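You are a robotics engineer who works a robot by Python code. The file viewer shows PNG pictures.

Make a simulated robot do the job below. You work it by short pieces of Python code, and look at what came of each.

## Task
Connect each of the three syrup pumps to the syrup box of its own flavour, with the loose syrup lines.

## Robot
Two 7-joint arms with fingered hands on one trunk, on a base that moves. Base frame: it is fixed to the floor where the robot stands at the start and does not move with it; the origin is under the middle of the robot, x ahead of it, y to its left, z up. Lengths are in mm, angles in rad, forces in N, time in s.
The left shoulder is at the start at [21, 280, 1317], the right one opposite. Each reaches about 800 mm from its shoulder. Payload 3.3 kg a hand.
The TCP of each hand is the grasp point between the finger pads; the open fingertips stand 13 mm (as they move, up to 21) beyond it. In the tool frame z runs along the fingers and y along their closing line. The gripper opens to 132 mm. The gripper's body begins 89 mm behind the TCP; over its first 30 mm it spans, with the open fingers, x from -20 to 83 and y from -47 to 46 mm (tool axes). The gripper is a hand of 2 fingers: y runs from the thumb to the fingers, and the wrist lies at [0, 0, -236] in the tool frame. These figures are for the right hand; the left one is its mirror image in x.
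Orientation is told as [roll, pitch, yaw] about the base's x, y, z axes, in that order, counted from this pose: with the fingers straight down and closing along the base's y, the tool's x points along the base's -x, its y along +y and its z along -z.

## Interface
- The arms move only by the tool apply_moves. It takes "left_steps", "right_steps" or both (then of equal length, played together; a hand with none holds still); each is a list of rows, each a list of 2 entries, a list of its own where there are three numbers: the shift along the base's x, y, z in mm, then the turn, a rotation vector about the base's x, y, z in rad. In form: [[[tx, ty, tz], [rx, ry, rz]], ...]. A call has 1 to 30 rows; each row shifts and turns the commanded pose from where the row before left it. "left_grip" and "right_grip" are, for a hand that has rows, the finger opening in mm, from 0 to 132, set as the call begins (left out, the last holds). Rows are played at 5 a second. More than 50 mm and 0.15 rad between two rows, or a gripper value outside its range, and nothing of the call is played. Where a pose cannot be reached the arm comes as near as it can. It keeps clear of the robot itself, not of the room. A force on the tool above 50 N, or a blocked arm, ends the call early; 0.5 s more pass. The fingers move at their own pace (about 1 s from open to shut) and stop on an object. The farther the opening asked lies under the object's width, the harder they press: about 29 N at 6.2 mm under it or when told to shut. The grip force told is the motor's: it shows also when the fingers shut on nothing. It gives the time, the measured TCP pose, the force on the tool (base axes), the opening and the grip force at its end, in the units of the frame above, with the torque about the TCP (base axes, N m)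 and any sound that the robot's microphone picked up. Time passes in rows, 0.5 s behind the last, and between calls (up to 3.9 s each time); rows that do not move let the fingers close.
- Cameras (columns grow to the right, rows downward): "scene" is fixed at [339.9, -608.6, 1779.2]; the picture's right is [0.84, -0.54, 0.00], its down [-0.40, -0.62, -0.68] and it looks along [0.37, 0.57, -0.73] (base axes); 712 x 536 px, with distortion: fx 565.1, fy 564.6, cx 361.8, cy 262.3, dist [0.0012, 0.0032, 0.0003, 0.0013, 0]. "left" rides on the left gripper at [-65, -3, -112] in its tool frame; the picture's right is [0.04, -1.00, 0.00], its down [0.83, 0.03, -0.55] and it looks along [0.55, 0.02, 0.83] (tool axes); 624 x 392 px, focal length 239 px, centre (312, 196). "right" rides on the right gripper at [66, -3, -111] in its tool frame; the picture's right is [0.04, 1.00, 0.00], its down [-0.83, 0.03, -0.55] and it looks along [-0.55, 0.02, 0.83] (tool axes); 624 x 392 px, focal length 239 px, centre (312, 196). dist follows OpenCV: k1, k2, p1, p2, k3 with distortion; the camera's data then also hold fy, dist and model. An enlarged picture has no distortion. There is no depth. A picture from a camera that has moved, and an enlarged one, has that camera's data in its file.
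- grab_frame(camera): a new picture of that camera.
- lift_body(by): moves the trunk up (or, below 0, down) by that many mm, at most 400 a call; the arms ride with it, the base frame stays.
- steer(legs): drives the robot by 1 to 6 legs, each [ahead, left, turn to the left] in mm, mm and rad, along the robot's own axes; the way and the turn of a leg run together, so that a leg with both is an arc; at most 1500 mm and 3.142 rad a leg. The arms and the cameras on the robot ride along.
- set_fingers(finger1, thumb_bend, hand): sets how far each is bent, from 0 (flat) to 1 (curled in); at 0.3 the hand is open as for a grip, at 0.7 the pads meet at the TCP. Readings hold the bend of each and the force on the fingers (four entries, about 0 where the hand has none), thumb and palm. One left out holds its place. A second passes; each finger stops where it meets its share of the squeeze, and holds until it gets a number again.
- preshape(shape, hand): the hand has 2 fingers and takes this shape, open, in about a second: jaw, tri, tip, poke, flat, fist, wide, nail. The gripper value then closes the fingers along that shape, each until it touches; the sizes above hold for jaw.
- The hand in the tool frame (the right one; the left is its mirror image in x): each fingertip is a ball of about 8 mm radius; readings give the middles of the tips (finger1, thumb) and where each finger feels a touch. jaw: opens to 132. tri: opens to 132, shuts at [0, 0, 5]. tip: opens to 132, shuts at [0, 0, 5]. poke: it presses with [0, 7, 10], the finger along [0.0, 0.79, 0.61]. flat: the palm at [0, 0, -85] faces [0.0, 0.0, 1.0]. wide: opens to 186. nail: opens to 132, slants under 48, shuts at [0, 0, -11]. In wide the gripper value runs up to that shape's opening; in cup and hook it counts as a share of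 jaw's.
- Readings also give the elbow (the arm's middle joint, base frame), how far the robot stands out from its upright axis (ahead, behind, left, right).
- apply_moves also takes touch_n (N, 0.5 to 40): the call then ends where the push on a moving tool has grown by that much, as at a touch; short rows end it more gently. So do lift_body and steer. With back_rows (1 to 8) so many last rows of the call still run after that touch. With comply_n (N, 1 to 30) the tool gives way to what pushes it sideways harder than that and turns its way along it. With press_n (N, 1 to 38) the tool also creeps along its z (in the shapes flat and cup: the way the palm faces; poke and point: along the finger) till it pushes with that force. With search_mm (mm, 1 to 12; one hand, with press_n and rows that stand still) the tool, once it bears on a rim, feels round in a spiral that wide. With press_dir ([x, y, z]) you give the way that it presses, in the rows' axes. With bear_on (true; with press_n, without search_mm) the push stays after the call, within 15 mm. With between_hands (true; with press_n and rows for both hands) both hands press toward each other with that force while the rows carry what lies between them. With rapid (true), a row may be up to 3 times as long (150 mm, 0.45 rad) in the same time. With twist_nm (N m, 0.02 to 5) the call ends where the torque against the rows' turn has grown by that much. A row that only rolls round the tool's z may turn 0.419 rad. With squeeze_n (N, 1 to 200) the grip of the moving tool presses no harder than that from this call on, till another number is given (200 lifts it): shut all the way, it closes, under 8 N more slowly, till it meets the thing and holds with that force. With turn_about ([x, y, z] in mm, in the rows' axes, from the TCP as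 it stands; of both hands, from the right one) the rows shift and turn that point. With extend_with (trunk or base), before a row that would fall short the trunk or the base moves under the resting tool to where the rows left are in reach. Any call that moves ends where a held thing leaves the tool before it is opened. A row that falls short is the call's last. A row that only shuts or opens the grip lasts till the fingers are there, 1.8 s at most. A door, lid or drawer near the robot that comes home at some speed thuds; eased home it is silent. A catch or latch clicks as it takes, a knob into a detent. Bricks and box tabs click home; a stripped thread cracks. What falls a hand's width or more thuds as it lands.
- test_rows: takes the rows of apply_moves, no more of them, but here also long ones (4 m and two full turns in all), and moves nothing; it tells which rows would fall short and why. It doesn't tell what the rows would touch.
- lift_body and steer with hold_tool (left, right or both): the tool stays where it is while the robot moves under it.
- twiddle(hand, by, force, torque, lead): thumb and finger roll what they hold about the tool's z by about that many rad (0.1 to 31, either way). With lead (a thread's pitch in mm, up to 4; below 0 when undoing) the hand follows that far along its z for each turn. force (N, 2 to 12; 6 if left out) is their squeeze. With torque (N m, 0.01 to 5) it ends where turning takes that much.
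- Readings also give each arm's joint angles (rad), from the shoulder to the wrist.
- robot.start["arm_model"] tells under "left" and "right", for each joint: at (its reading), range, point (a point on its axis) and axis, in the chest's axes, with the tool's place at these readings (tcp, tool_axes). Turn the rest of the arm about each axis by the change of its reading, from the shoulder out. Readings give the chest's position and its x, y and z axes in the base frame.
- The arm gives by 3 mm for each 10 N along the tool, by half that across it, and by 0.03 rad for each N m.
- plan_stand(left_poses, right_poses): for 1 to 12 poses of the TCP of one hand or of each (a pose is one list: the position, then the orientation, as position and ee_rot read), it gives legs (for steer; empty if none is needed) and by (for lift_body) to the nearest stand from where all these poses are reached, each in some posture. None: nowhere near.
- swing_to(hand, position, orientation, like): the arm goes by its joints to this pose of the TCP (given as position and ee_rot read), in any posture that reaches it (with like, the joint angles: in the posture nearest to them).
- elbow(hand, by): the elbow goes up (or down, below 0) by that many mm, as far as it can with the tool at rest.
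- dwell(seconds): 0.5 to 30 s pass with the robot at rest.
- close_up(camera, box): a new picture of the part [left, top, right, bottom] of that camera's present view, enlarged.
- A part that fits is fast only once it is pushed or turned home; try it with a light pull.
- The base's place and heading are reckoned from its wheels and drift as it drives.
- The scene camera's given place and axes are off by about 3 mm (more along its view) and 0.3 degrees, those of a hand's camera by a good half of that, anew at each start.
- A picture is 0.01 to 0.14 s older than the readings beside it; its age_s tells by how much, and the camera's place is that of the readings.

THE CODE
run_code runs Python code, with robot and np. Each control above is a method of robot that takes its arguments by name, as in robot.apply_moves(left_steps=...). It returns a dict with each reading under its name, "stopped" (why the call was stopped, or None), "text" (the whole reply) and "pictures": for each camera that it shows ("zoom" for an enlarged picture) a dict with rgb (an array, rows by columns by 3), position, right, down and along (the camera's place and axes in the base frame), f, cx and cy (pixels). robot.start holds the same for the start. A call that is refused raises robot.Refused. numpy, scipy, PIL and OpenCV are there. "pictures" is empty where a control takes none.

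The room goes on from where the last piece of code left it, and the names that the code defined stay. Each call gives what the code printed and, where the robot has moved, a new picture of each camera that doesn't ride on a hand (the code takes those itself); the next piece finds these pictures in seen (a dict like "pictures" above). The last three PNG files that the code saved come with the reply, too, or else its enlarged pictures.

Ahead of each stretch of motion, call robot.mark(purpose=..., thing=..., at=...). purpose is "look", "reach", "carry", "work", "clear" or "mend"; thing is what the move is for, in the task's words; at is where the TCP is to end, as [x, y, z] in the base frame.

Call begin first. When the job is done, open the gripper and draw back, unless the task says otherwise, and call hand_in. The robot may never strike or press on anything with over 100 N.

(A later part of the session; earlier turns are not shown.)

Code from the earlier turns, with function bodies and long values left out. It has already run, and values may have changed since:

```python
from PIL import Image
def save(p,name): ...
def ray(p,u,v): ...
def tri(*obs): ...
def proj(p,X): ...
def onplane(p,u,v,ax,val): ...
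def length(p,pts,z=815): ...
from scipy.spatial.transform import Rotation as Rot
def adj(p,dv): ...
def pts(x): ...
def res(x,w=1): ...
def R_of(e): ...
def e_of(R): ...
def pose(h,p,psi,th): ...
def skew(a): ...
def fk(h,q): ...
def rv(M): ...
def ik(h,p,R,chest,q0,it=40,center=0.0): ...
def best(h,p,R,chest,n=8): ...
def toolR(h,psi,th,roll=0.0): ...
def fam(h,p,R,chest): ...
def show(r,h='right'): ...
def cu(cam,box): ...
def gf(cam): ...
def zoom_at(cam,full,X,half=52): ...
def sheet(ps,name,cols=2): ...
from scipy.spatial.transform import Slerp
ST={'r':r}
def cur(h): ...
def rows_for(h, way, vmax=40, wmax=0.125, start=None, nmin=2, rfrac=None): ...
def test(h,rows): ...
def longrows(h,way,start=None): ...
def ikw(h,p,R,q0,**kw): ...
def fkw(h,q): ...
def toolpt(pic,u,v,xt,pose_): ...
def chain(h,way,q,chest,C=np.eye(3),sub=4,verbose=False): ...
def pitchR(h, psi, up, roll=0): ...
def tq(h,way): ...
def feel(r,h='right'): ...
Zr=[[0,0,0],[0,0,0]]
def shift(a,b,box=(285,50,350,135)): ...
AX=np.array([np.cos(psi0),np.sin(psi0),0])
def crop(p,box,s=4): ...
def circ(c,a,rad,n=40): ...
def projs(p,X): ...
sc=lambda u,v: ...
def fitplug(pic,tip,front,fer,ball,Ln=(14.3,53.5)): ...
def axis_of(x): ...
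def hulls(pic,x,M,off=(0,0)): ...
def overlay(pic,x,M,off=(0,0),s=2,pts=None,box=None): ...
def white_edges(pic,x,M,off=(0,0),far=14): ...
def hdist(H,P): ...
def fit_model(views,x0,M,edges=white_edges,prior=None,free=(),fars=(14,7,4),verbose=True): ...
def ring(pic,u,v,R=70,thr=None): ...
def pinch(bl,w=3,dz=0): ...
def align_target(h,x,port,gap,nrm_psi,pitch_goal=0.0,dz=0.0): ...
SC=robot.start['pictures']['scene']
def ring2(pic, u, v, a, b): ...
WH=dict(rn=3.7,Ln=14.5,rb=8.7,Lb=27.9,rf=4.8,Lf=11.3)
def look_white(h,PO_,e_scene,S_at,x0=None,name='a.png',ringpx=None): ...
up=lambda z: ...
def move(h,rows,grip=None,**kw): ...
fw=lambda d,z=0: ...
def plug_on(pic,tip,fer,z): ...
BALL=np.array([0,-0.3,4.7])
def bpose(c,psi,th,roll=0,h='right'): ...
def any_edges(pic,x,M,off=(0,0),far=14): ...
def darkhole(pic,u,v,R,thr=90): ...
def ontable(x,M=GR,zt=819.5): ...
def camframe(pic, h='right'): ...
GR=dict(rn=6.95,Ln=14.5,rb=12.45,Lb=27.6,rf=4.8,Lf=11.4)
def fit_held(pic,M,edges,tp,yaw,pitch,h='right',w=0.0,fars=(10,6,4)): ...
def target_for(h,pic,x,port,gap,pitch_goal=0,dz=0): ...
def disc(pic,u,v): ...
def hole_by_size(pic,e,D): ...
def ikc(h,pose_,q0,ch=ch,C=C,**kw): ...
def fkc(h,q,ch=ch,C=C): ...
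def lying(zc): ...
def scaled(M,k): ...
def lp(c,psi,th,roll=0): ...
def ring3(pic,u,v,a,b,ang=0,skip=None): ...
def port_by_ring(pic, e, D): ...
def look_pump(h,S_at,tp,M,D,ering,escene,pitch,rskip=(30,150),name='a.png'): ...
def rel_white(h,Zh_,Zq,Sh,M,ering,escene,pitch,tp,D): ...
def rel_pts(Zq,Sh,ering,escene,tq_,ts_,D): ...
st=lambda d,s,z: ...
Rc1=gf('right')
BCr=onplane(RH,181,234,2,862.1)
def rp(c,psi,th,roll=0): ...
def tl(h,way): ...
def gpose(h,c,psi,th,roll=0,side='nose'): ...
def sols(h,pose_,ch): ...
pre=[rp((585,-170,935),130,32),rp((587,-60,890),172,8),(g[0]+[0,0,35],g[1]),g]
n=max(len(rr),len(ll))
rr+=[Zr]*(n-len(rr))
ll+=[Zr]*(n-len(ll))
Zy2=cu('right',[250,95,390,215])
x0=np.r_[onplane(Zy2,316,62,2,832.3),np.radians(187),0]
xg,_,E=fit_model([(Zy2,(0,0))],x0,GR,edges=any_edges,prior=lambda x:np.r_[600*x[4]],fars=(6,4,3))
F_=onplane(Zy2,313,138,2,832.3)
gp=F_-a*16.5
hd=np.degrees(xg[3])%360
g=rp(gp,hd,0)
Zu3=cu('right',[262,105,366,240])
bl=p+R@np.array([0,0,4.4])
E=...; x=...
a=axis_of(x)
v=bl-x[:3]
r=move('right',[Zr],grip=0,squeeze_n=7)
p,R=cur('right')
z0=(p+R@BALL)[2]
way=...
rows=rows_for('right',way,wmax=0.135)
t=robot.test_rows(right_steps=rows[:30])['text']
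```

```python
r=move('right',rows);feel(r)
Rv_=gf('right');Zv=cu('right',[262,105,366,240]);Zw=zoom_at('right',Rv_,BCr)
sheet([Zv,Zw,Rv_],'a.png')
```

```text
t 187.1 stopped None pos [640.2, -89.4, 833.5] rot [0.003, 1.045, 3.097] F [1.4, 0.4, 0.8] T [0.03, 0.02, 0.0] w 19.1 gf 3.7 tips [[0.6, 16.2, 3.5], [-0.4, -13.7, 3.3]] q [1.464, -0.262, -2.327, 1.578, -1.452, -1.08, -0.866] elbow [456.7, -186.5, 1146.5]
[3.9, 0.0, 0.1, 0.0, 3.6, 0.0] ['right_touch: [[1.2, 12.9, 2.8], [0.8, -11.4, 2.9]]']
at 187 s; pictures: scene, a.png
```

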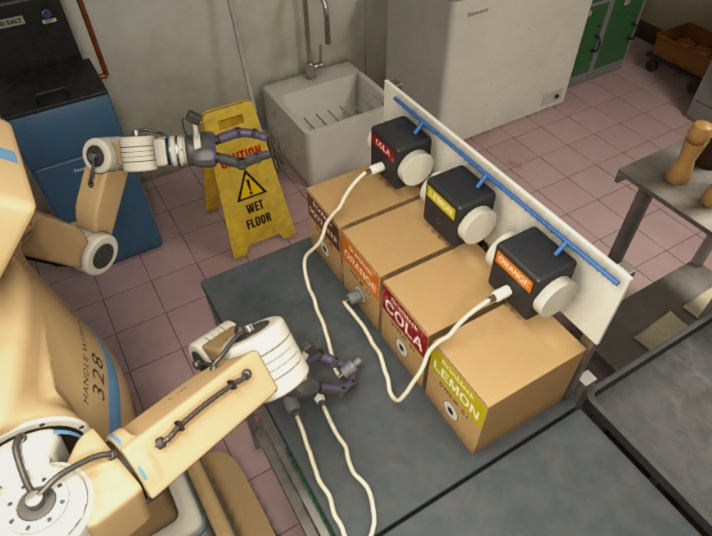

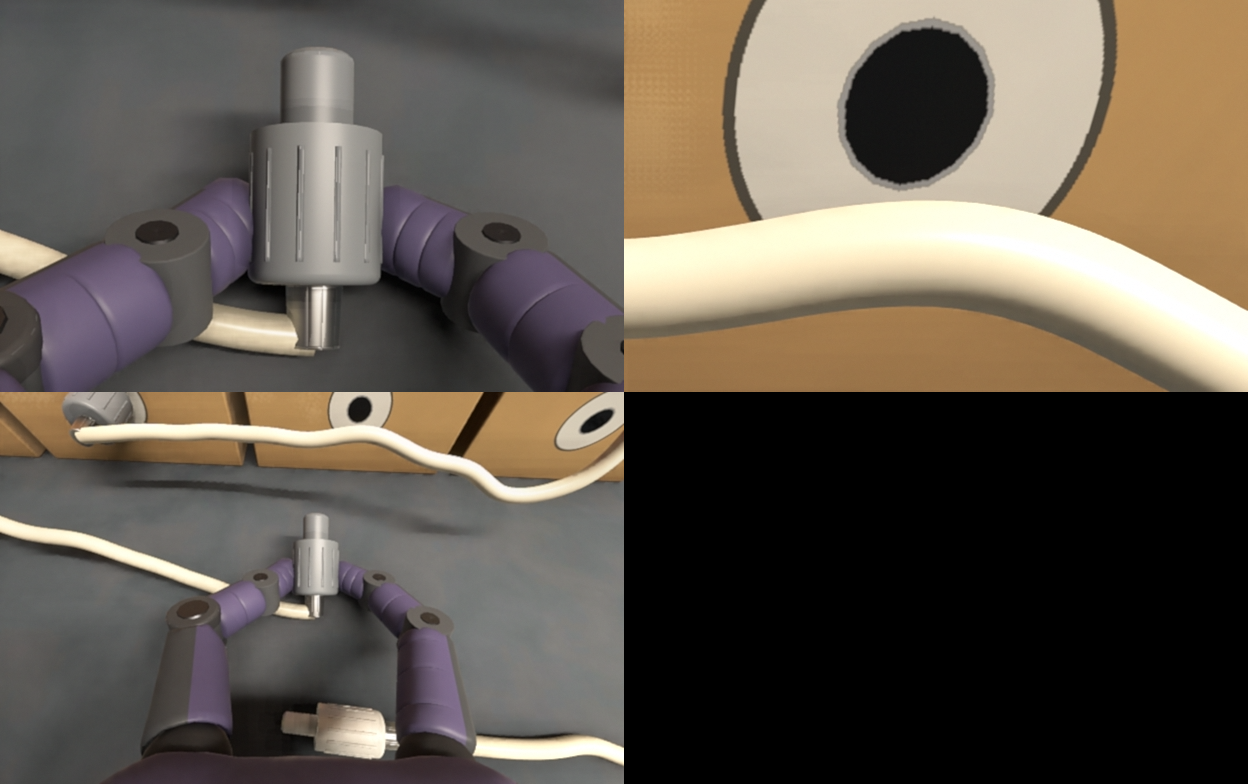

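```python
xg,E,bl=fit_held(Zv,GR,any_edges,(318,52),-0.05,0.42)
eb=darkhole(Zw,292,106,95);print(eb)
f1=onplane(Rv_,258,465-392,2,819.5);f2=onplane(Rv_,434,473-392,2,819.5);print(f1,f2)
o,dv=ray(Zw,*eb[0]);BC=o+dv*((f1-o)@AX)/(dv@AX);print('cola port',BC)
for u,v in[(250,436),(310,441),(360,434),(420,452),(470,467),(520,495)]:print(onplane(Rv_,u,v-392,2,872).round(),end=' ')
Image.fromarray(overlay(Zv,xg,GR,s=3,pts=E[0][0],box=(200,20,420,360))).save('a.png')
```

```text
tip [669.43 -91.19 846.99] yaw,pitch [-0.96 26.51] med res 0.7 158 {}
pinch along -29.7 ball off axis [ 1.43  1.49 -2.82]
((291.7588806152344, 104.95748901367188), (134.1545867919922, 161.9285125732422), 31.873682022094727)
[747.6 -49.9 819.5] [ 741.6  -189.54  819.5 ]
cola port [ 744.75 -120.7   861.73]
[698. -58. 872.] [695. -88. 872.] [ 702. -114.  872.] [ 689. -142.  872.] [ 678. -164.  872.] [ 660. -181.  872.]
at 187 s; pictures: a.png
```

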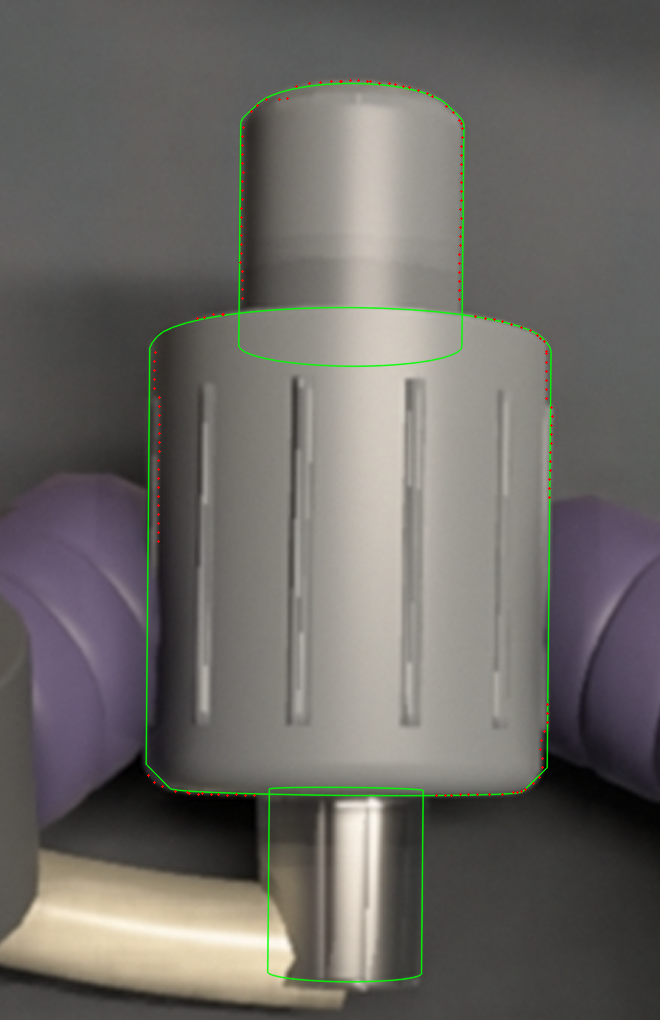

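```python
pt,Rt=target_for('right',Zv,xg,BC,7,np.radians(3));print(pt,e_of(Rt))
p,R=camframe(Zv);S_=Slerp([0,1],Rot.from_matrix([R,Rt]))
way=[(p+[5,-6,48],S_(0.25).as_matrix()),(pt+[-16,-14,54],S_(0.8).as_matrix()),(pt+[-0.5,-20,26],Rt),(pt+[-0.5,-13,5],Rt),(pt,Rt)]
rows=rows_for('right',way,vmax=16,wmax=0.09,start=(p,R));test('right',rows+[fw(22)])
robot.mark(purpose='carry',thing='grey plug of the cola line to the cola box',at=list(map(float,pt)))
r=move('right',rows,grip=0,squeeze_n=22);feel(r)
Rv_=gf('right');Zv=cu('right',[262,80,366,240]);Zw=cu('right',[260,85,364,150]);Sv=zoom_at('scene',SC,(720,-121,862),half=60)
sheet([Zv,Zw,Rv_],'a.png');save(Sv,'b.png')
```

```text
[ 705.69 -117.51  860.57] [0.02 0.64 3.09]
15 every row is in reach
right fingertips at the last pose, as now bent (base frame): [[729.0, -135.0, 858.0], [731.0, -104.0, 858.0]]
t 190.4 stopped None pos [707.4, -117.0, 861.5] rot [0.018, 0.634, 3.09] F [0.8, -0.6, 0.5] T [0.01, 0.02, 0.0] w 14.8 gf 10.1 tips [[0.4, 15.1, 4.5], [1.2, -13.8, 4.3]] q [1.721, 0.031, -2.149, 1.449, -0.977, -0.445, -1.655] elbow [479.7, -267.5, 1219.3]
[8.6, 0.1, 0.1, 0.0, 8.5, 0.0] ['right_touch: [[0.3, 13.3, 4.5], [1.1, -10.3, 2.8]]']
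at 190 s; pictures: scene, a.png, b.png
```

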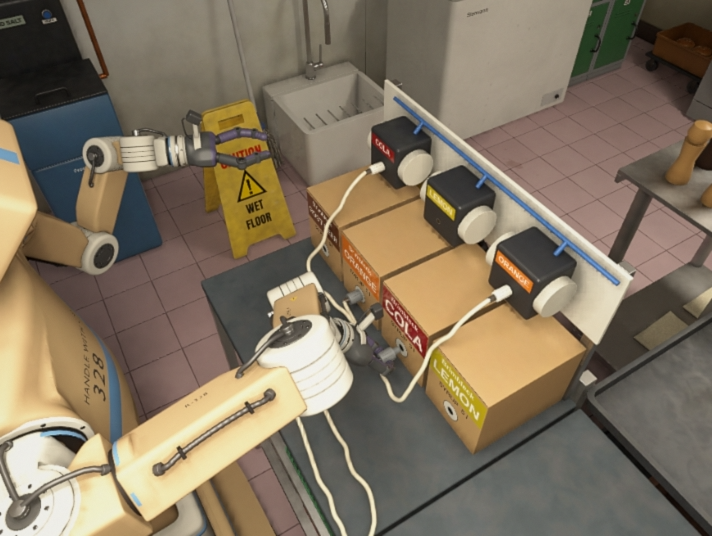

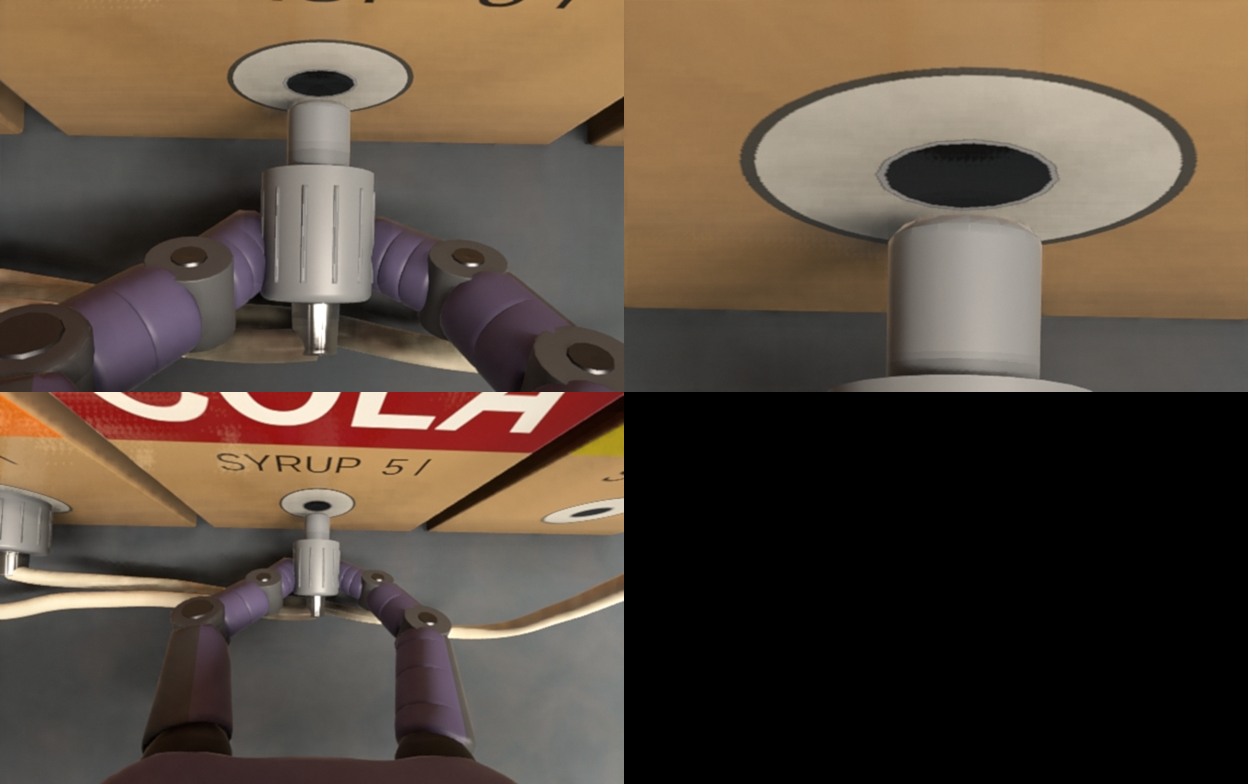

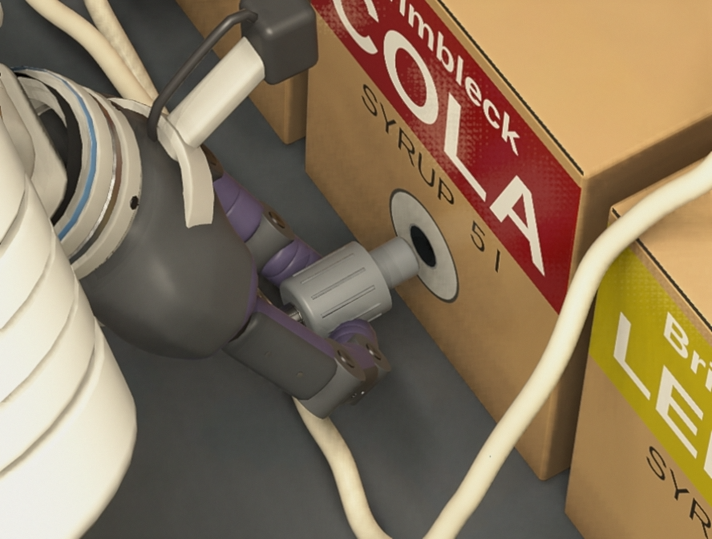

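```python
eb3=darkhole(Zw,344,175,95,thr=70);es3=darkhole(Sv,423,246,24,thr=70);print(eb3,es3)
xg,E,bl=fit_held(Zv,GR,any_edges,(319,103),-0.05,0.1,fars=(6,4,3))
BCh=hole_by_size(Zw,eb3,14.55);print('port by size',BCh,BCh-xg[:3])
offB=np.array(es3[0])-proj(Sv,BCh)
xg2,_,E2=fit_model([(Zv,(0,0)),(Sv,offB)],xg,GR,edges=any_edges,fars=(6,4,3));print(BCh-xg2[:3])
sheet([overlay(Zv,xg,GR,s=3,pts=E[0][0],box=(200,20,420,360)),overlay(Sv,xg2,GR,offB,s=5,pts=E2[1][0],box=(270,180,470,350))],'a.png')
```

```text
((343.25250244140625, 174.88790893554688), (62.451541900634766, 162.90516662597656), 89.88616943359375) ((422.4932861328125, 246.03517150878906), (14.904993057250977, 45.4271354675293), 152.44699096679688)
tip [ 737.68 -119.85  865.58] yaw,pitch [-1.88  9.69] med res 0.67 129 {}
pinch along -30.9 ball off axis [ 0.67  1.84 -3.56]
port by size [ 742.56 -120.48  863.38] [ 4.88 -0.63 -2.21]
tip [ 737.15 -120.08  861.94] yaw,pitch [-2.39  2.78] med res 0.6 204 {}
[ 5.41 -0.4   1.44]
at 190 s; pictures: a.png
```

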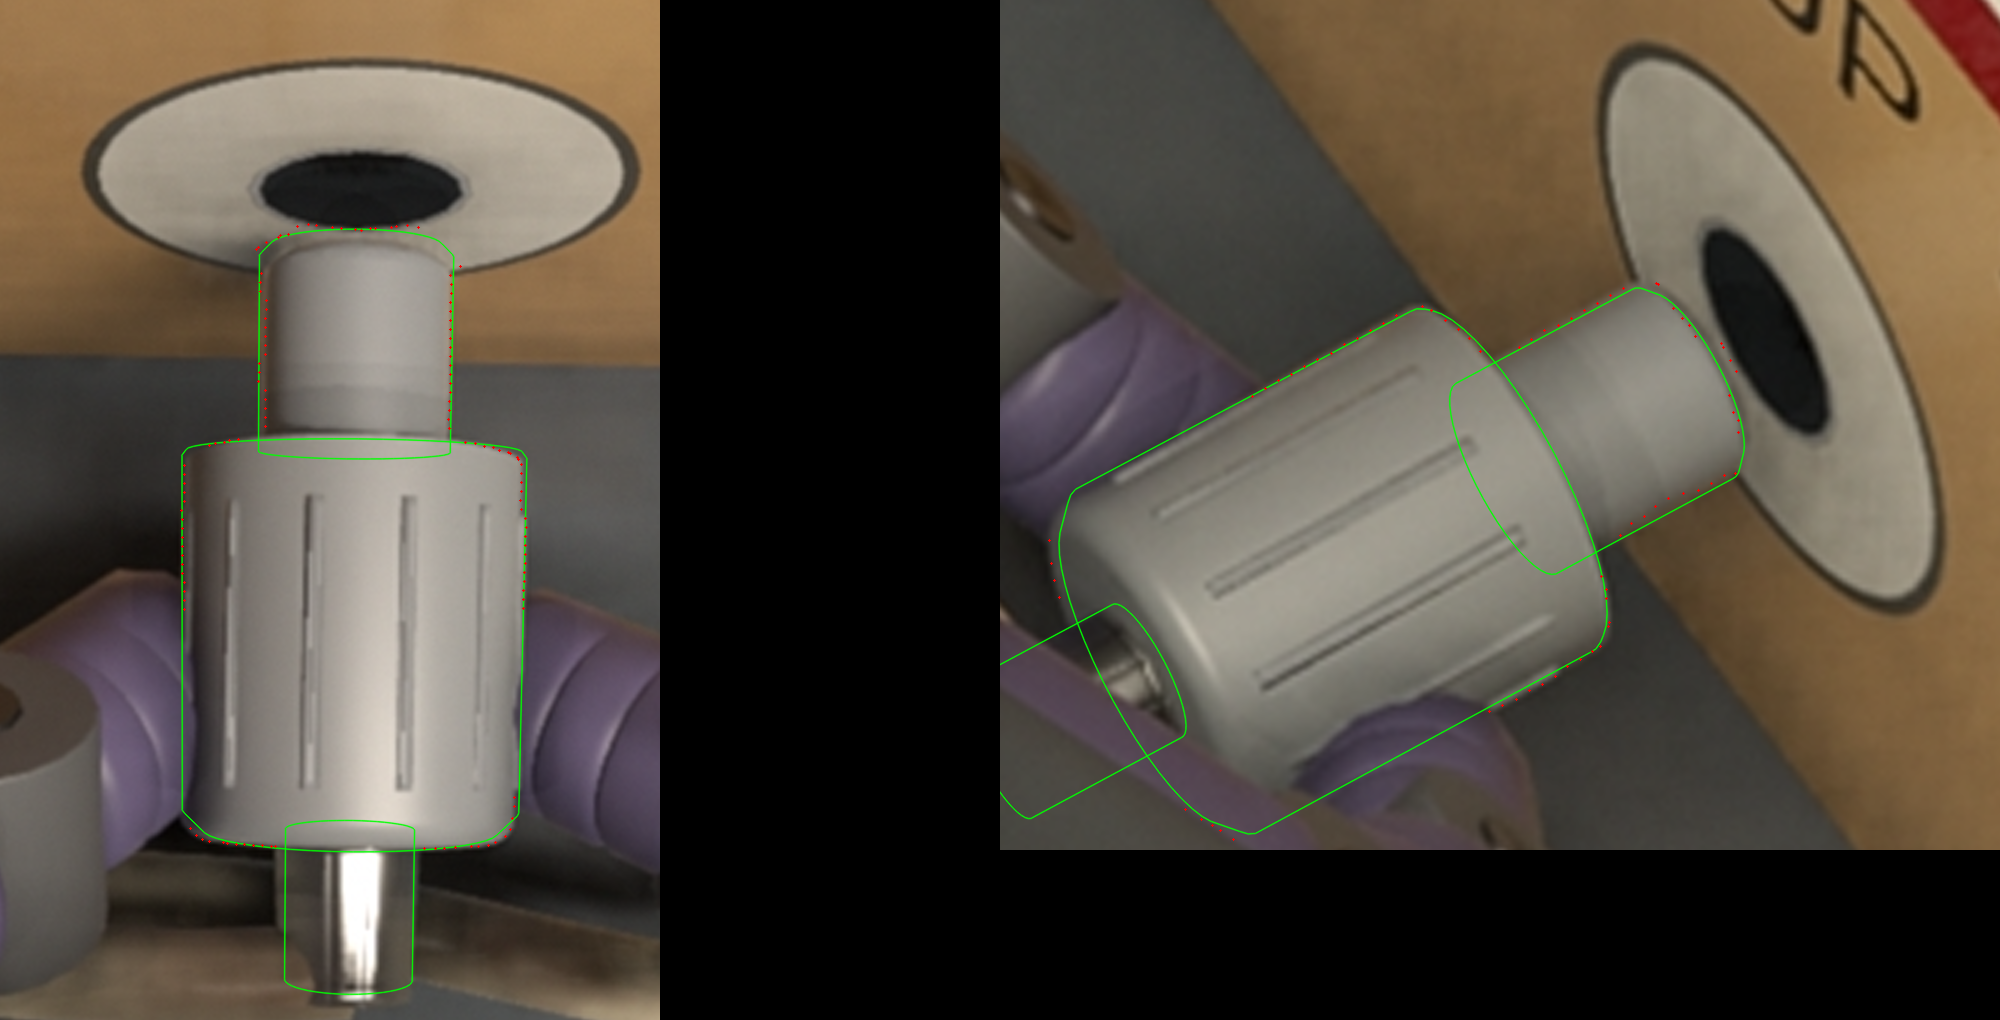

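```python
robot.mark(purpose='work',thing='grey plug into the cola box',at=[727,-118,863])
r=move('right',[st(2.5,-0.3,1.0),st(3,0,0.1),st(3,0,0),st(3,0,0.3),st(2,0,0.3)],touch_n=6);feel(r)
Zv=cu('right',[262,80,366,240]);Sv=zoom_at('scene',SC,(720,-121,862),half=60)
sheet([Zv,crop(Sv,(290,180,470,330),3)],'a.png')
```

```text
t 191.9 stopped None pos [716.9, -118.8, 860.9] rot [0.019, 0.631, 3.091] F [-4.6, 0.8, -0.9] T [0.0, 0.03, -0.02] w 14.8 gf 19.3 tips [[-0.6, 16.1, 4.0], [1.2, -13.8, 4.3]] q [1.719, 0.026, -2.154, 1.391, -0.951, -0.41, -1.703] elbow [478.8, -267.5, 1216.9]
[12.8, 0.0, 0.1, 0.0, 13.1, 0.0] ['right_touch: [[-0.4, 12.8, 3.8], [0.9, -10.1, 2.1]]']
at 192 s; pictures: scene, a.png
```

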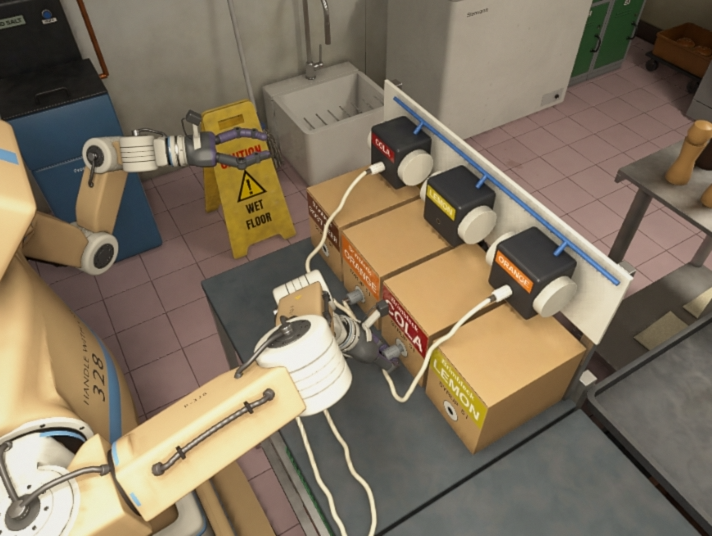

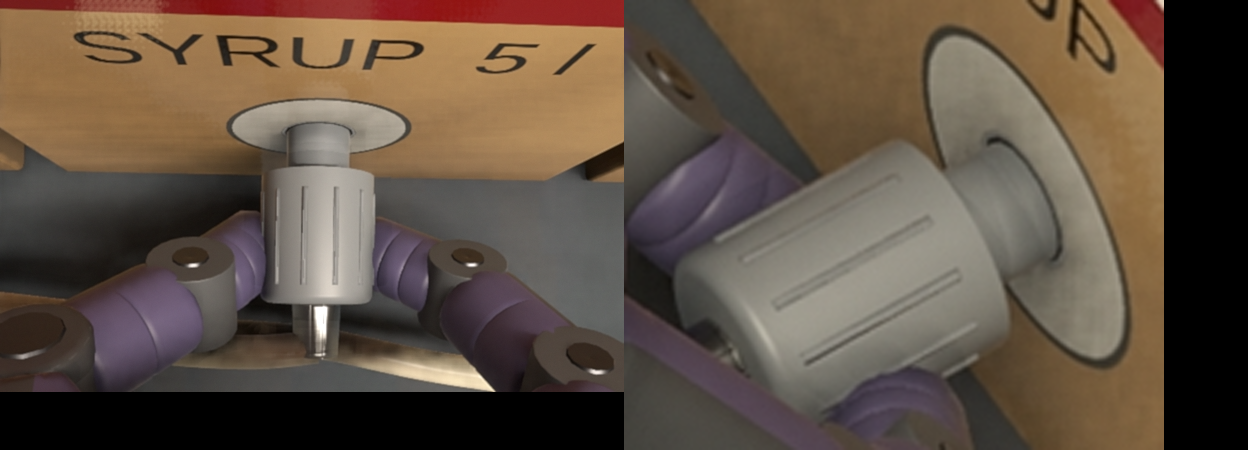

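```python
r=move('right',[fw(1.5,1.2),fw(3,0.8),fw(3),fw(3),fw(2),fw(1.5)],grip=0,squeeze_n=29,touch_n=26);feel(r)
Zv=cu('right',[262,80,366,240]);Sv=zoom_at('scene',SC,(720,-121,862),half=60)
sheet([Zv,crop(Sv,(290,180,470,330),3)],'a.png')
```

```text
t 193.6 stopped None pos [729.8, -118.3, 862.1] rot [0.019, 0.623, 3.094] F [-14.0, 0.6, -1.6] T [-0.01, 0.05, -0.02] w 14.9 gf 29.3 tips [[0.0, 15.3, 4.0], [0.2, -11.9, 3.1]] q [1.712, 0.014, -2.161, 1.319, -0.927, -0.367, -1.754] elbow [481.2, -264.5, 1214.4]
>> ['heard: snap']
[26.3, 0.0, 0.0, 0.0, 26.4, 0.0] ['right_touch: [[0.2, 14.6, 3.7], [-0.1, -8.5, 3.4]]']
at 194 s; pictures: scene, a.png
```

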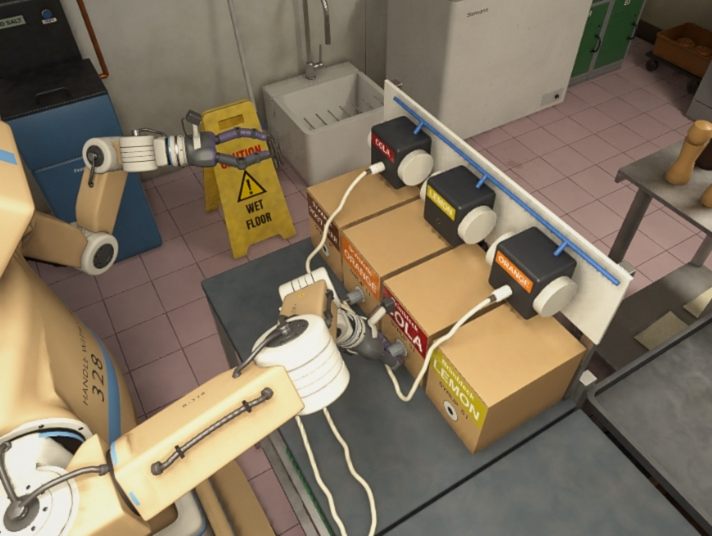

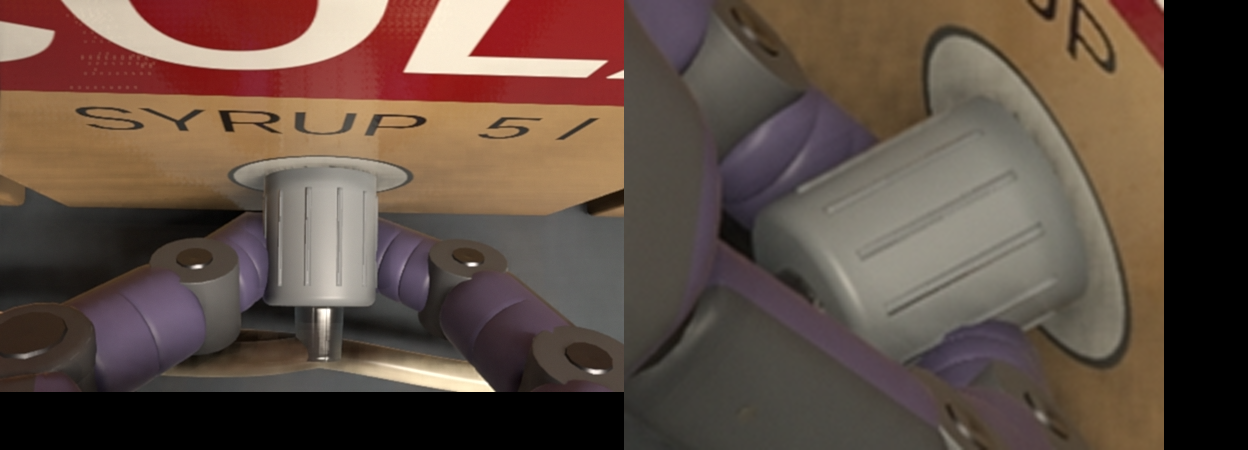

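```python
r=move('right',[fw(-4.5),fw(-3.5),Zr]);feel(r)
save(cu('right',[262,80,366,240]),'a.png')
preC=rp((566,-150,900),84,63)
qC,ep,er=ikw('right',*preC,[1.0,0.6,-1.1,1.5,-0.95,0.3,2.3],center=0.3);print(qC,ep)
ret=[rp((700,-119,900),357,34),rp((630,-135,965),357,28)]
q=np.array(r['right_joint angles'])
for w_ in ret:q,ep,er=ikw('right',*w_,q,center=0.1)
print(q)
for s in np.linspace(0,1,9):
    p,R,P,A=fkw('right',q+(qC-q)*s);print(round(s,2),p.round(),'z',R[:,2],'cam',(p+R@[85,0,-120]).round(),'elbow',P[3].round(),'wrist',P[5].round())
tl('right',ret)
```

```text
t 194.2 stopped None pos [727.3, -117.9, 862.9] rot [0.019, 0.631, 3.088] F [1.8, 1.2, -5.1] T [-0.02, 0.07, 0.01] w 14.8 gf 28.8 tips [[0.0, 15.3, 4.0], [-0.2, -12.1, 4.4]] q [1.717, 0.023, -2.155, 1.353, -0.939, -0.393, -1.73] elbow [477.4, -266.4, 1220.7]
[25.1, 0.1, 0.0, 0.0, 26.6, 0.1] ['right_touch: [[0.5, 13.4, 3.8], [-0.2, -9.5, 2.6]]']
[ 0.8   0.89 -0.91  1.63 -0.93  0.43  2.24] 1.7053025658242404e-13
[ 2.05  0.19 -1.99  1.87 -1.19 -0.16 -1.43]
0.0 [ 628. -135.  969.] z [ 0.47 -0.02 -0.88] cam [ 647. -136. 1115.] elbow [ 456. -309. 1317.] wrist [ 517. -129. 1178.]
0.12 [ 595. -103.  938.] z [ 0.3   0.13 -0.95] cam [ 627. -168. 1066.] elbow [ 467. -334. 1276.] wrist [ 525. -134. 1162.]
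0.25 [569. -77. 922.] z [ 0.15  0.29 -0.94] cam [ 586. -188. 1017.] elbow [ 469. -358. 1235.] wrist [ 534. -146. 1145.]
0.38 [551. -60. 916.] z [ 0.03  0.45 -0.89] cam [ 534. -189.  985.] elbow [ 463. -382. 1195.] wrist [ 545. -166. 1127.]
0.5 [544. -55. 915.] z [-0.04  0.59 -0.81] cam [ 489. -176.  978.] elbow [ 450. -406. 1158.] wrist [ 554. -194. 1106.]
0.62 [545. -62. 915.] z [-0.07  0.71 -0.71] cam [ 469. -160.  994.] elbow [ 429. -430. 1125.] wrist [ 560. -229. 1082.]
0.75 [551. -81. 913.] z [-0.04  0.79 -0.61] cam [ 480. -157. 1017.] elbow [ 403. -452. 1099.] wrist [ 561. -269. 1056.]
0.88 [ 559. -113.  909.] z [ 0.01  0.85 -0.52] cam [ 515. -177. 1034.] elbow [ 373. -474. 1080.] wrist [ 556. -315. 1031.]
1.0 [ 566. -154.  902.] z [ 0.09  0.89 -0.45] cam [ 559. -222. 1032.] elbow [ 340. -494. 1069.] wrist [ 544. -364. 1009.]
every row is in reach
at 194 s; pictures: scene, a.png
```

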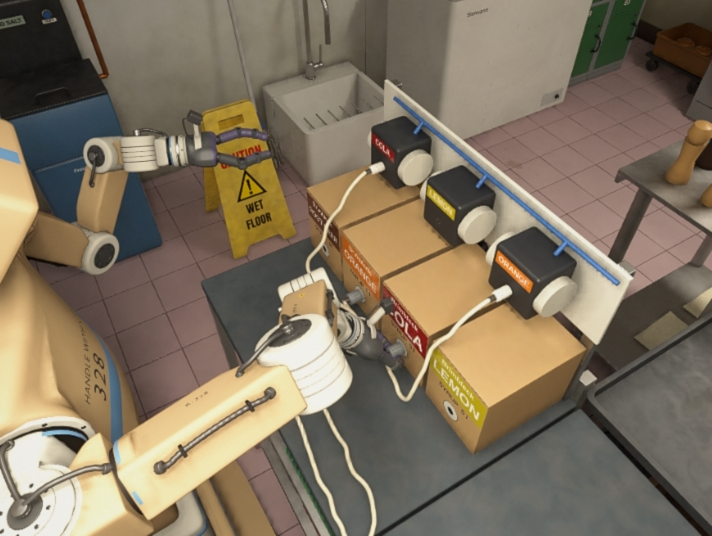

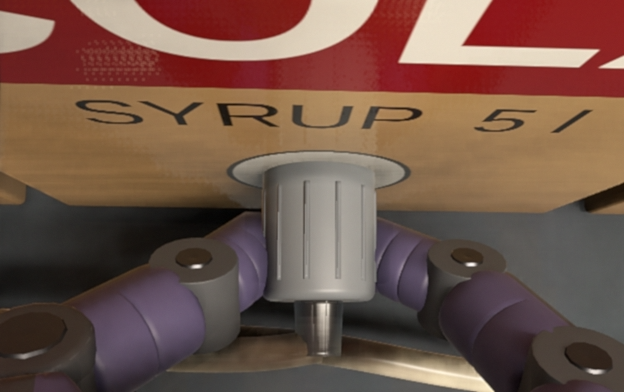

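```python
r=move('right',[fw(-2,-0.8),Zr])
robot.mark(purpose='clear',thing='grey plug in the cola box',at=[628,-135,969])
r=move('right',[Zr,Zr]+rows_for('right',ret,vmax=28),grip=36)
robot.mark(purpose='reach',thing='white plug of the last line',at=[568,-112,831])
r=robot.swing_to(hand='right',position=list(map(float,preC[0])),orientation=list(map(float,e_of(preC[1]))),like=list(map(float,qC)));ST['r']=r;show(r)
Rd=gf('right');ZC2=zoom_at('right',Rd,(560,-108,829),half=70);sheet([Rd,ZC2],'a.png')
```

```text
t 194.7 stopped None pos [726.8, -118.2, 863.0] rot [0.017, 0.636, 3.087] F [7.1, 2.0, -2.3] T [0.01, 0.03, 0.03] w 14.6 gf 29.3 tips [[0.0, 15.3, 4.0], [-0.2, -12.1, 4.4]] q [1.719, 0.026, -2.155, 1.365, -0.939, -0.403, -1.723] elbow [476.7, -267.0, 1218.6]
t 199.0 stopped None pos [625.0, -133.1, 969.5] rot [0.005, 0.485, 3.088] F [-0.2, 0.8, -0.2] T [0.02, 0.01, 0.0] w 37.4 gf 0.1 tips [[-0.5, 26.4, 5.3], [-1.0, -27.0, 5.2]] q [2.018, 0.201, -1.925, 1.885, -1.265, -0.169, -1.426] elbow [453.5, -313.7, 1308.0]
t 203.4 stopped None pos [566.3, -155.0, 902.2] rot [0.0, 1.103, -1.677] F [0.1, 0.6, -0.3] T [0.01, 0.01, 0.01] w 37.4 gf 0.0 tips [[-0.5, 26.4, 5.3], [-1.0, -27.0, 5.2]] q [0.789, 0.897, -0.895, 1.648, -0.923, 0.422, 2.244] elbow [336.6, -497.3, 1071.5]
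at 203 s; pictures: scene, a.png
```

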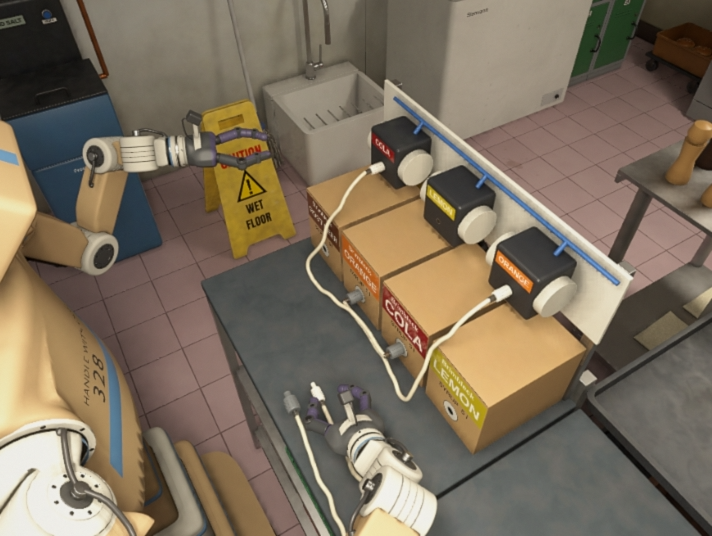

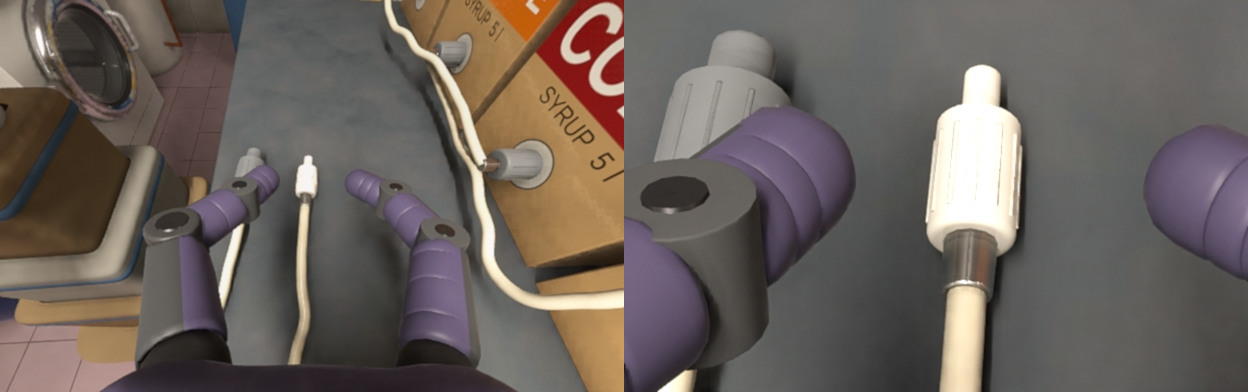

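```python
tip,d,Ln,hd=plug_on(ZC2,(359,76),(343,293),828.6);print(tip,d,Ln,hd)
gp=tip-d*30.5;g=rp(gp,hd,62)
r=move('right',rows_for('right',[(g[0]+[0,0,7],g[1])],vmax=20,start=camframe(Rd)),grip=29)
ZC3=cu('right',[262,105,366,240])
p,R=camframe(ZC3);bl=p+R@BALL
x,_,E=fit_model([(ZC3,(0,0))],np.r_[onplane(ZC3,*proj(ZC3,tip),2,828.6),np.radians(hd),0],WH,prior=lambda x:np.r_[600*x[4]],fars=(14,7,4))
a=axis_of(x);v=bl-x[:3];print('along',v@a,'ball off axis',v-(v@a)*a)
Image.fromarray(overlay(ZC3,x,WH,s=2,pts=E[0][0])).save('a.png')
```

```text
[572.   -77.88 828.6 ] [0.14 0.99 0.  ] 52.87664403879498 82.15062159204354
t 204.9 stopped None pos [567.2, -112.5, 837.3] rot [0.003, 1.086, -1.704] F [-0.3, -0.2, -0.2] T [0.0, 0.01, 0.01] w 28.8 gf 0.0 tips [[-0.4, 22.3, 4.8], [0.4, -23.0, 5.3]] q [0.707, 0.75, -0.962, 1.543, -0.827, 0.298, 2.152] elbow [347.2, -461.0, 1029.0]
tip [570.85 -79.94 830.75] yaw,pitch [81.96 -5.25] med res 0.45 146 {}
along -28.75300475328836 ball off axis [-0.85  0.27  1.6 ]
at 205 s; pictures: scene, a.png
```

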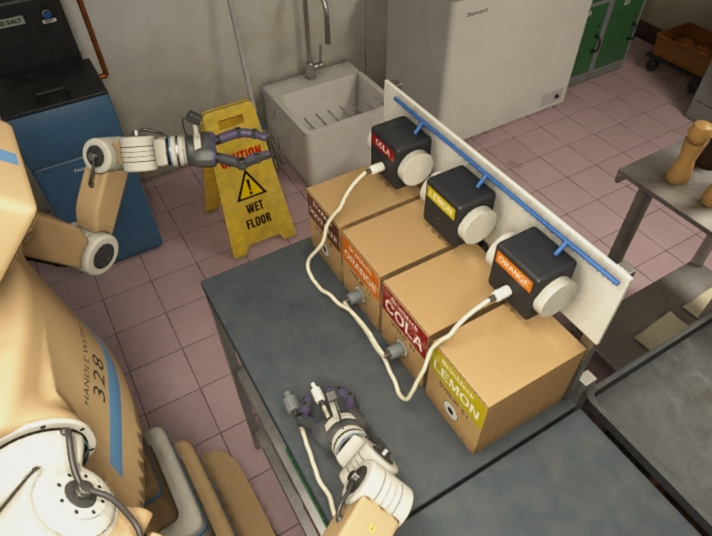

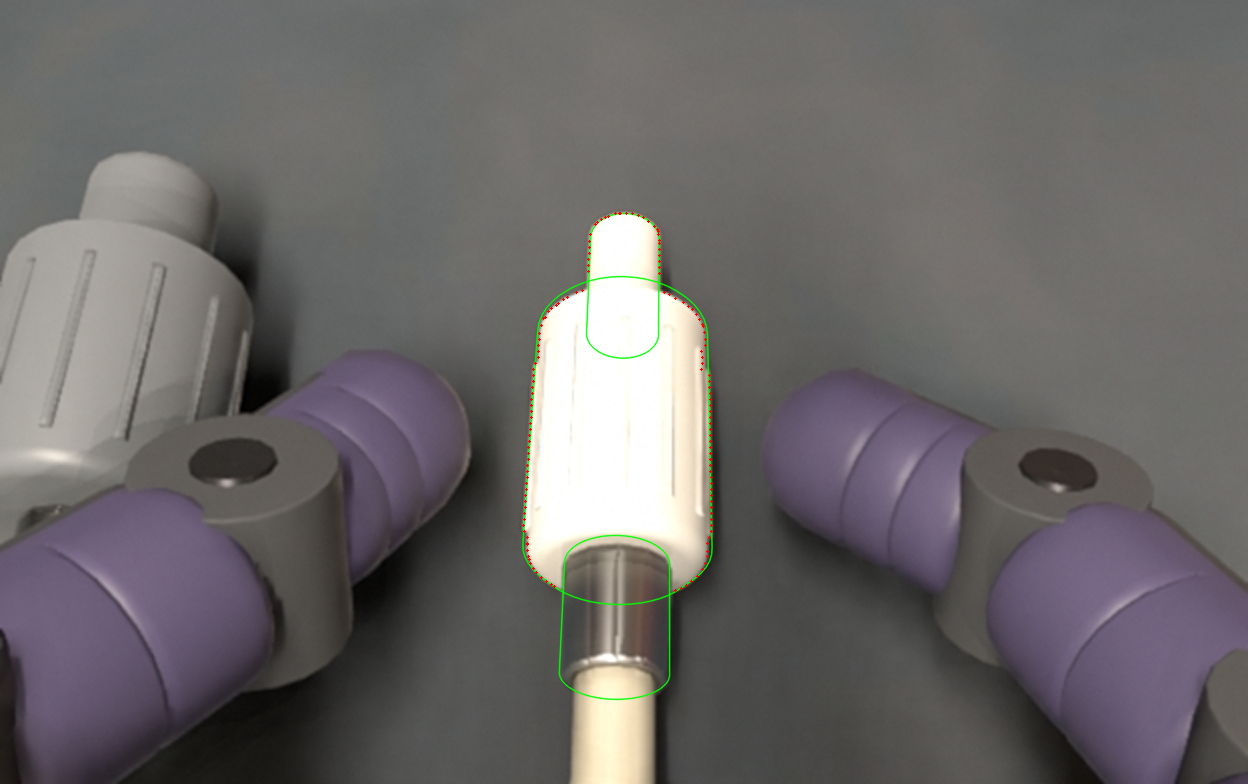

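```python
r=move('right',[[[0.2,0,-2.6],[0,0,0]]]*4,touch_n=2.5);feel(r)
r=move('right',[up(0.6),Zr],grip=0,squeeze_n=29);feel(r)
ZC4=cu('right',[262,105,366,240])
x,E,bl=fit_held(ZC4,WH,white_edges,(311,100),np.radians(82),0)
Image.fromarray(overlay(ZC4,x,WH,s=2,pts=E[0][0])).save('a.png')
PL=np.array([866.5,-48.5,1076])
wayC=[rp((574,-118,890),80,72),rp((620,-115,985),55,86),rp((715,-70,1055),20,90),rp((815,-46.5,1064),-2.3,82)]
tl('right',wayC+[rp((838,-47,1066),-2.3,68),rp((852,-48,1076),-2.3,48)])
```

```text
t 206.3 stopped stopped in row 4 (right hand): the force on the tool changed by as much as was asked; the commanded pose now lies on the row's line, as far along as the tool got pos [568.0, -112.3, 831.2] rot [0.001, 1.083, -1.705] F [-0.3, 0.4, 1.6] T [0.05, 0.05, -0.01] w 29.5 gf 0.0 tips [[-0.4, 22.3, 4.8], [-0.7, -23.1, 3.1]] q [0.703, 0.738, -0.97, 1.513, -0.824, 0.309, 2.129] elbow [345.0, -462.4, 1029.2]
>> ["stopped in row 4 (right hand): the force on the tool changed by as much as was asked; the commanded pose now lies on the row's line, as far along as the tool got"]
[0.1, 0.0, 0.0, 0.0, 1.4, 0.0] ['right_touch: [-, [-5.8, -25.4, 13.9]]']
t 207.2 stopped None pos [567.3, -111.6, 831.8] rot [0.002, 1.082, -1.704] F [-0.3, 0.9, -0.1] T [-0.01, -0.01, 0.04] w 12.7 gf 29.1 tips [[0.2, 14.4, 6.5], [0.1, -14.5, 5.0]] q [0.705, 0.738, -0.969, 1.515, -0.826, 0.305, 2.131] elbow [344.9, -459.8, 1029.6]
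[4.7, 0.0, 0.1, 0.0, 4.8, 0.0] ['right_touch: [[0.6, 9.6, 6.4], [-0.3, -8.3, 5.8]]']
tip [570.83 -78.68 826.95] yaw,pitch [82.5  -1.07] med res 0.36 108 {}
pinch along -30.9 ball off axis [-0.52  0.06 -0.25]
every row is in reach
at 207 s; pictures: scene, a.png
```

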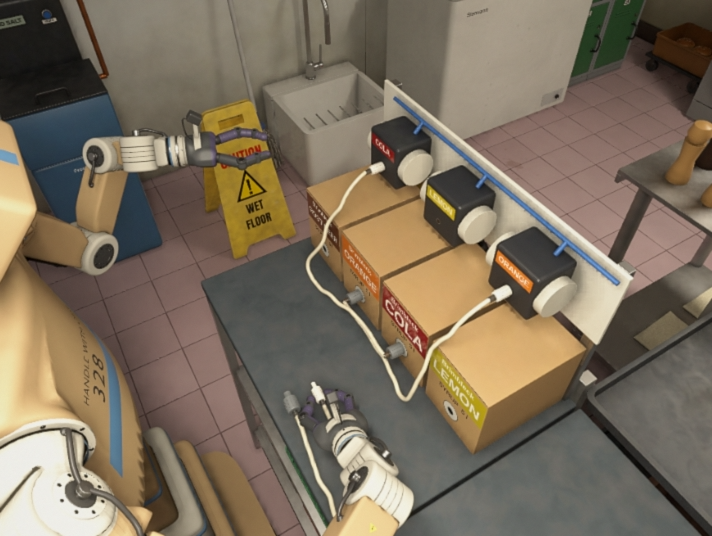

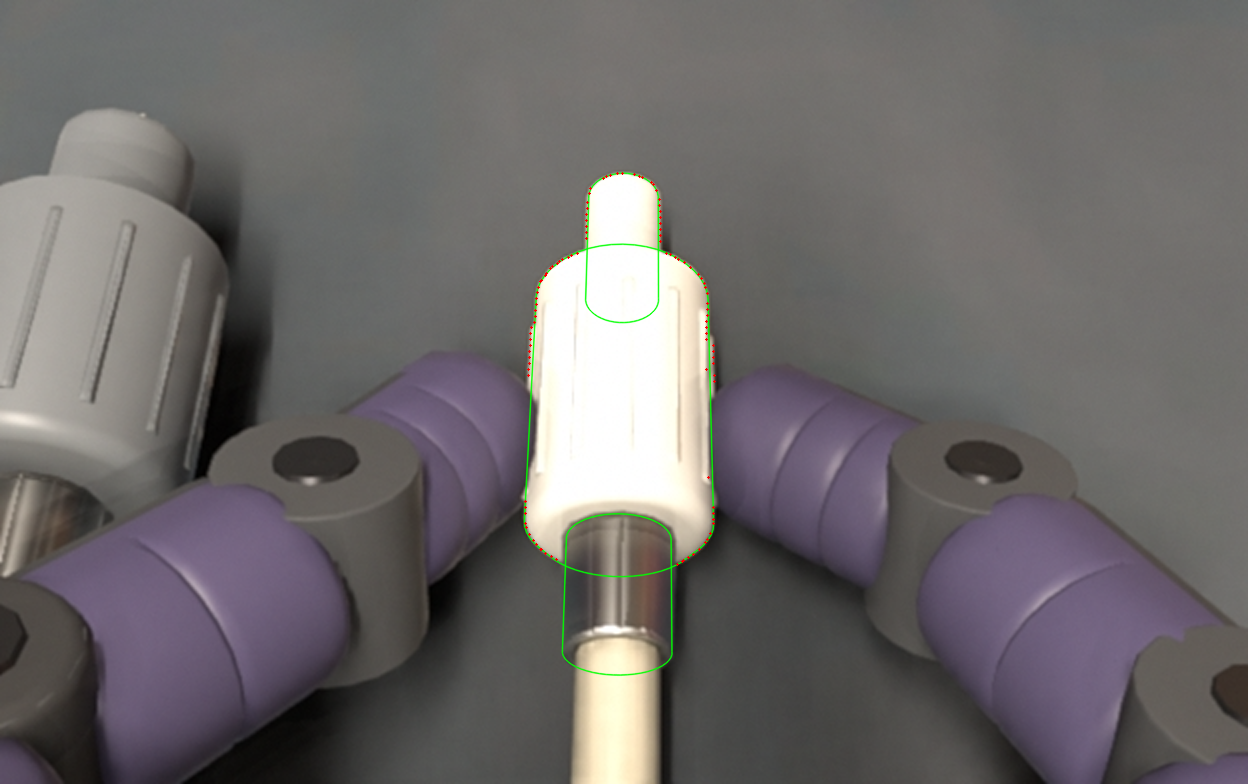

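```python
import inspect
print(wayC)
print(cur('right'))
Z=gf('right'); save(Z,'/tmp/a.png') if False else None
```

```text
[(array([ 573.52, -122.45,  891.45]), array([[ 0.05,  0.98,  0.17],
       [ 0.3 , -0.17,  0.94],
       [ 0.95,  0.  , -0.31]])), (array([ 617.56, -119.01,  985.33]), array([[ 0.04,  0.82,  0.57],
       [ 0.06, -0.57,  0.82],
       [ 1.  ,  0.  , -0.07]])), (array([ 710.69,  -71.89, 1055.  ]), array([[ 0.  ,  0.34,  0.94],
       [ 0.  , -0.94,  0.34],
       [ 1.  ,  0.  , -0.  ]])), (array([ 810.34,  -46.61, 1064.65]), array([[ 0.14, -0.04,  0.99],
       [-0.01, -1.  , -0.04],
       [ 0.99,  0.  , -0.14]]))]
(array([ 567.3, -111.6,  831.8]), array([[ 0.06,  0.99,  0.12],
       [ 0.47, -0.13,  0.87],
       [ 0.88,  0.  , -0.47]]))
at 207 s; pictures: none, as the robot has not moved
```

```python
Z=gf('right');S=gf('scene');sheet([Z,S],'/tmp/a.png')
print(ST['r']['text'])
```

```text
time: 207.2
left_position: [693.6, 302.4, 1103.2]
left_ee_rot: [-0.004, -1.484, -0.349]
left_contact_force: [-0.5, -0.6, -0.3]
left_wrist_torque: [0.03, -0.01, 0.03]
left_width: 46.4
left_gripper_force: 0.1
left_shape: jaw
left_bend: [0.56, 0.56]
left_finger forces: [0.0, 0.1, 0.0, 0.0, 0.0, 0.0]
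left_fingertips: [[-0.1, 31.8, 4.6], [-0.8, -31.2, 4.5]]
left_joint angles: [0.387, 0.319, 0.476, 2.15, -1.211, -0.562, 2.578]
left_elbow: [311.8, 383.8, 953.3]
right_position: [567.3, -111.6, 831.8]
right_ee_rot: [0.002, 1.082, -1.704]
right_contact_force: [-0.3, 0.9, -0.1]
right_wrist_torque: [-0.01, -0.01, 0.04]
right_width: 12.7
right_gripper_force: 29.1
right_shape: jaw
right_bend: [0.65, 0.66]
right_finger forces: [4.7, 0.0, 0.1, 0.0, 4.8, 0.0]
right_fingertips: [[0.2, 14.4, 6.5], [0.1, -14.5, 5.0]]
right_touch: [[0.6, 9.6, 6.4], [-0.3, -8.3, 5.8]]
right_joint angles: [0.705, 0.738, -0.969, 1.515, -0.826, 0.305, 2.131]
right_elbow: [344.9, -459.8, 1029.6]
right joints allow a turn about the tool's z of: [1.047, -5.76]
trunk travel left (down, up): [-481.0, 280.0]
robot x, y, heading: [162.5, -0.8, 0.001]
stands out: [556.0, 301.0, 496.0, 535.0]
chest position: [172.2, -0.8, 1199.0]
chest axes: [[0.9996, -0.0025, -0.0276], [0.0025, 1.0, 0.0], [0.0276, -0.0001, 0.9996]]
at 207 s; pictures: a.png
```

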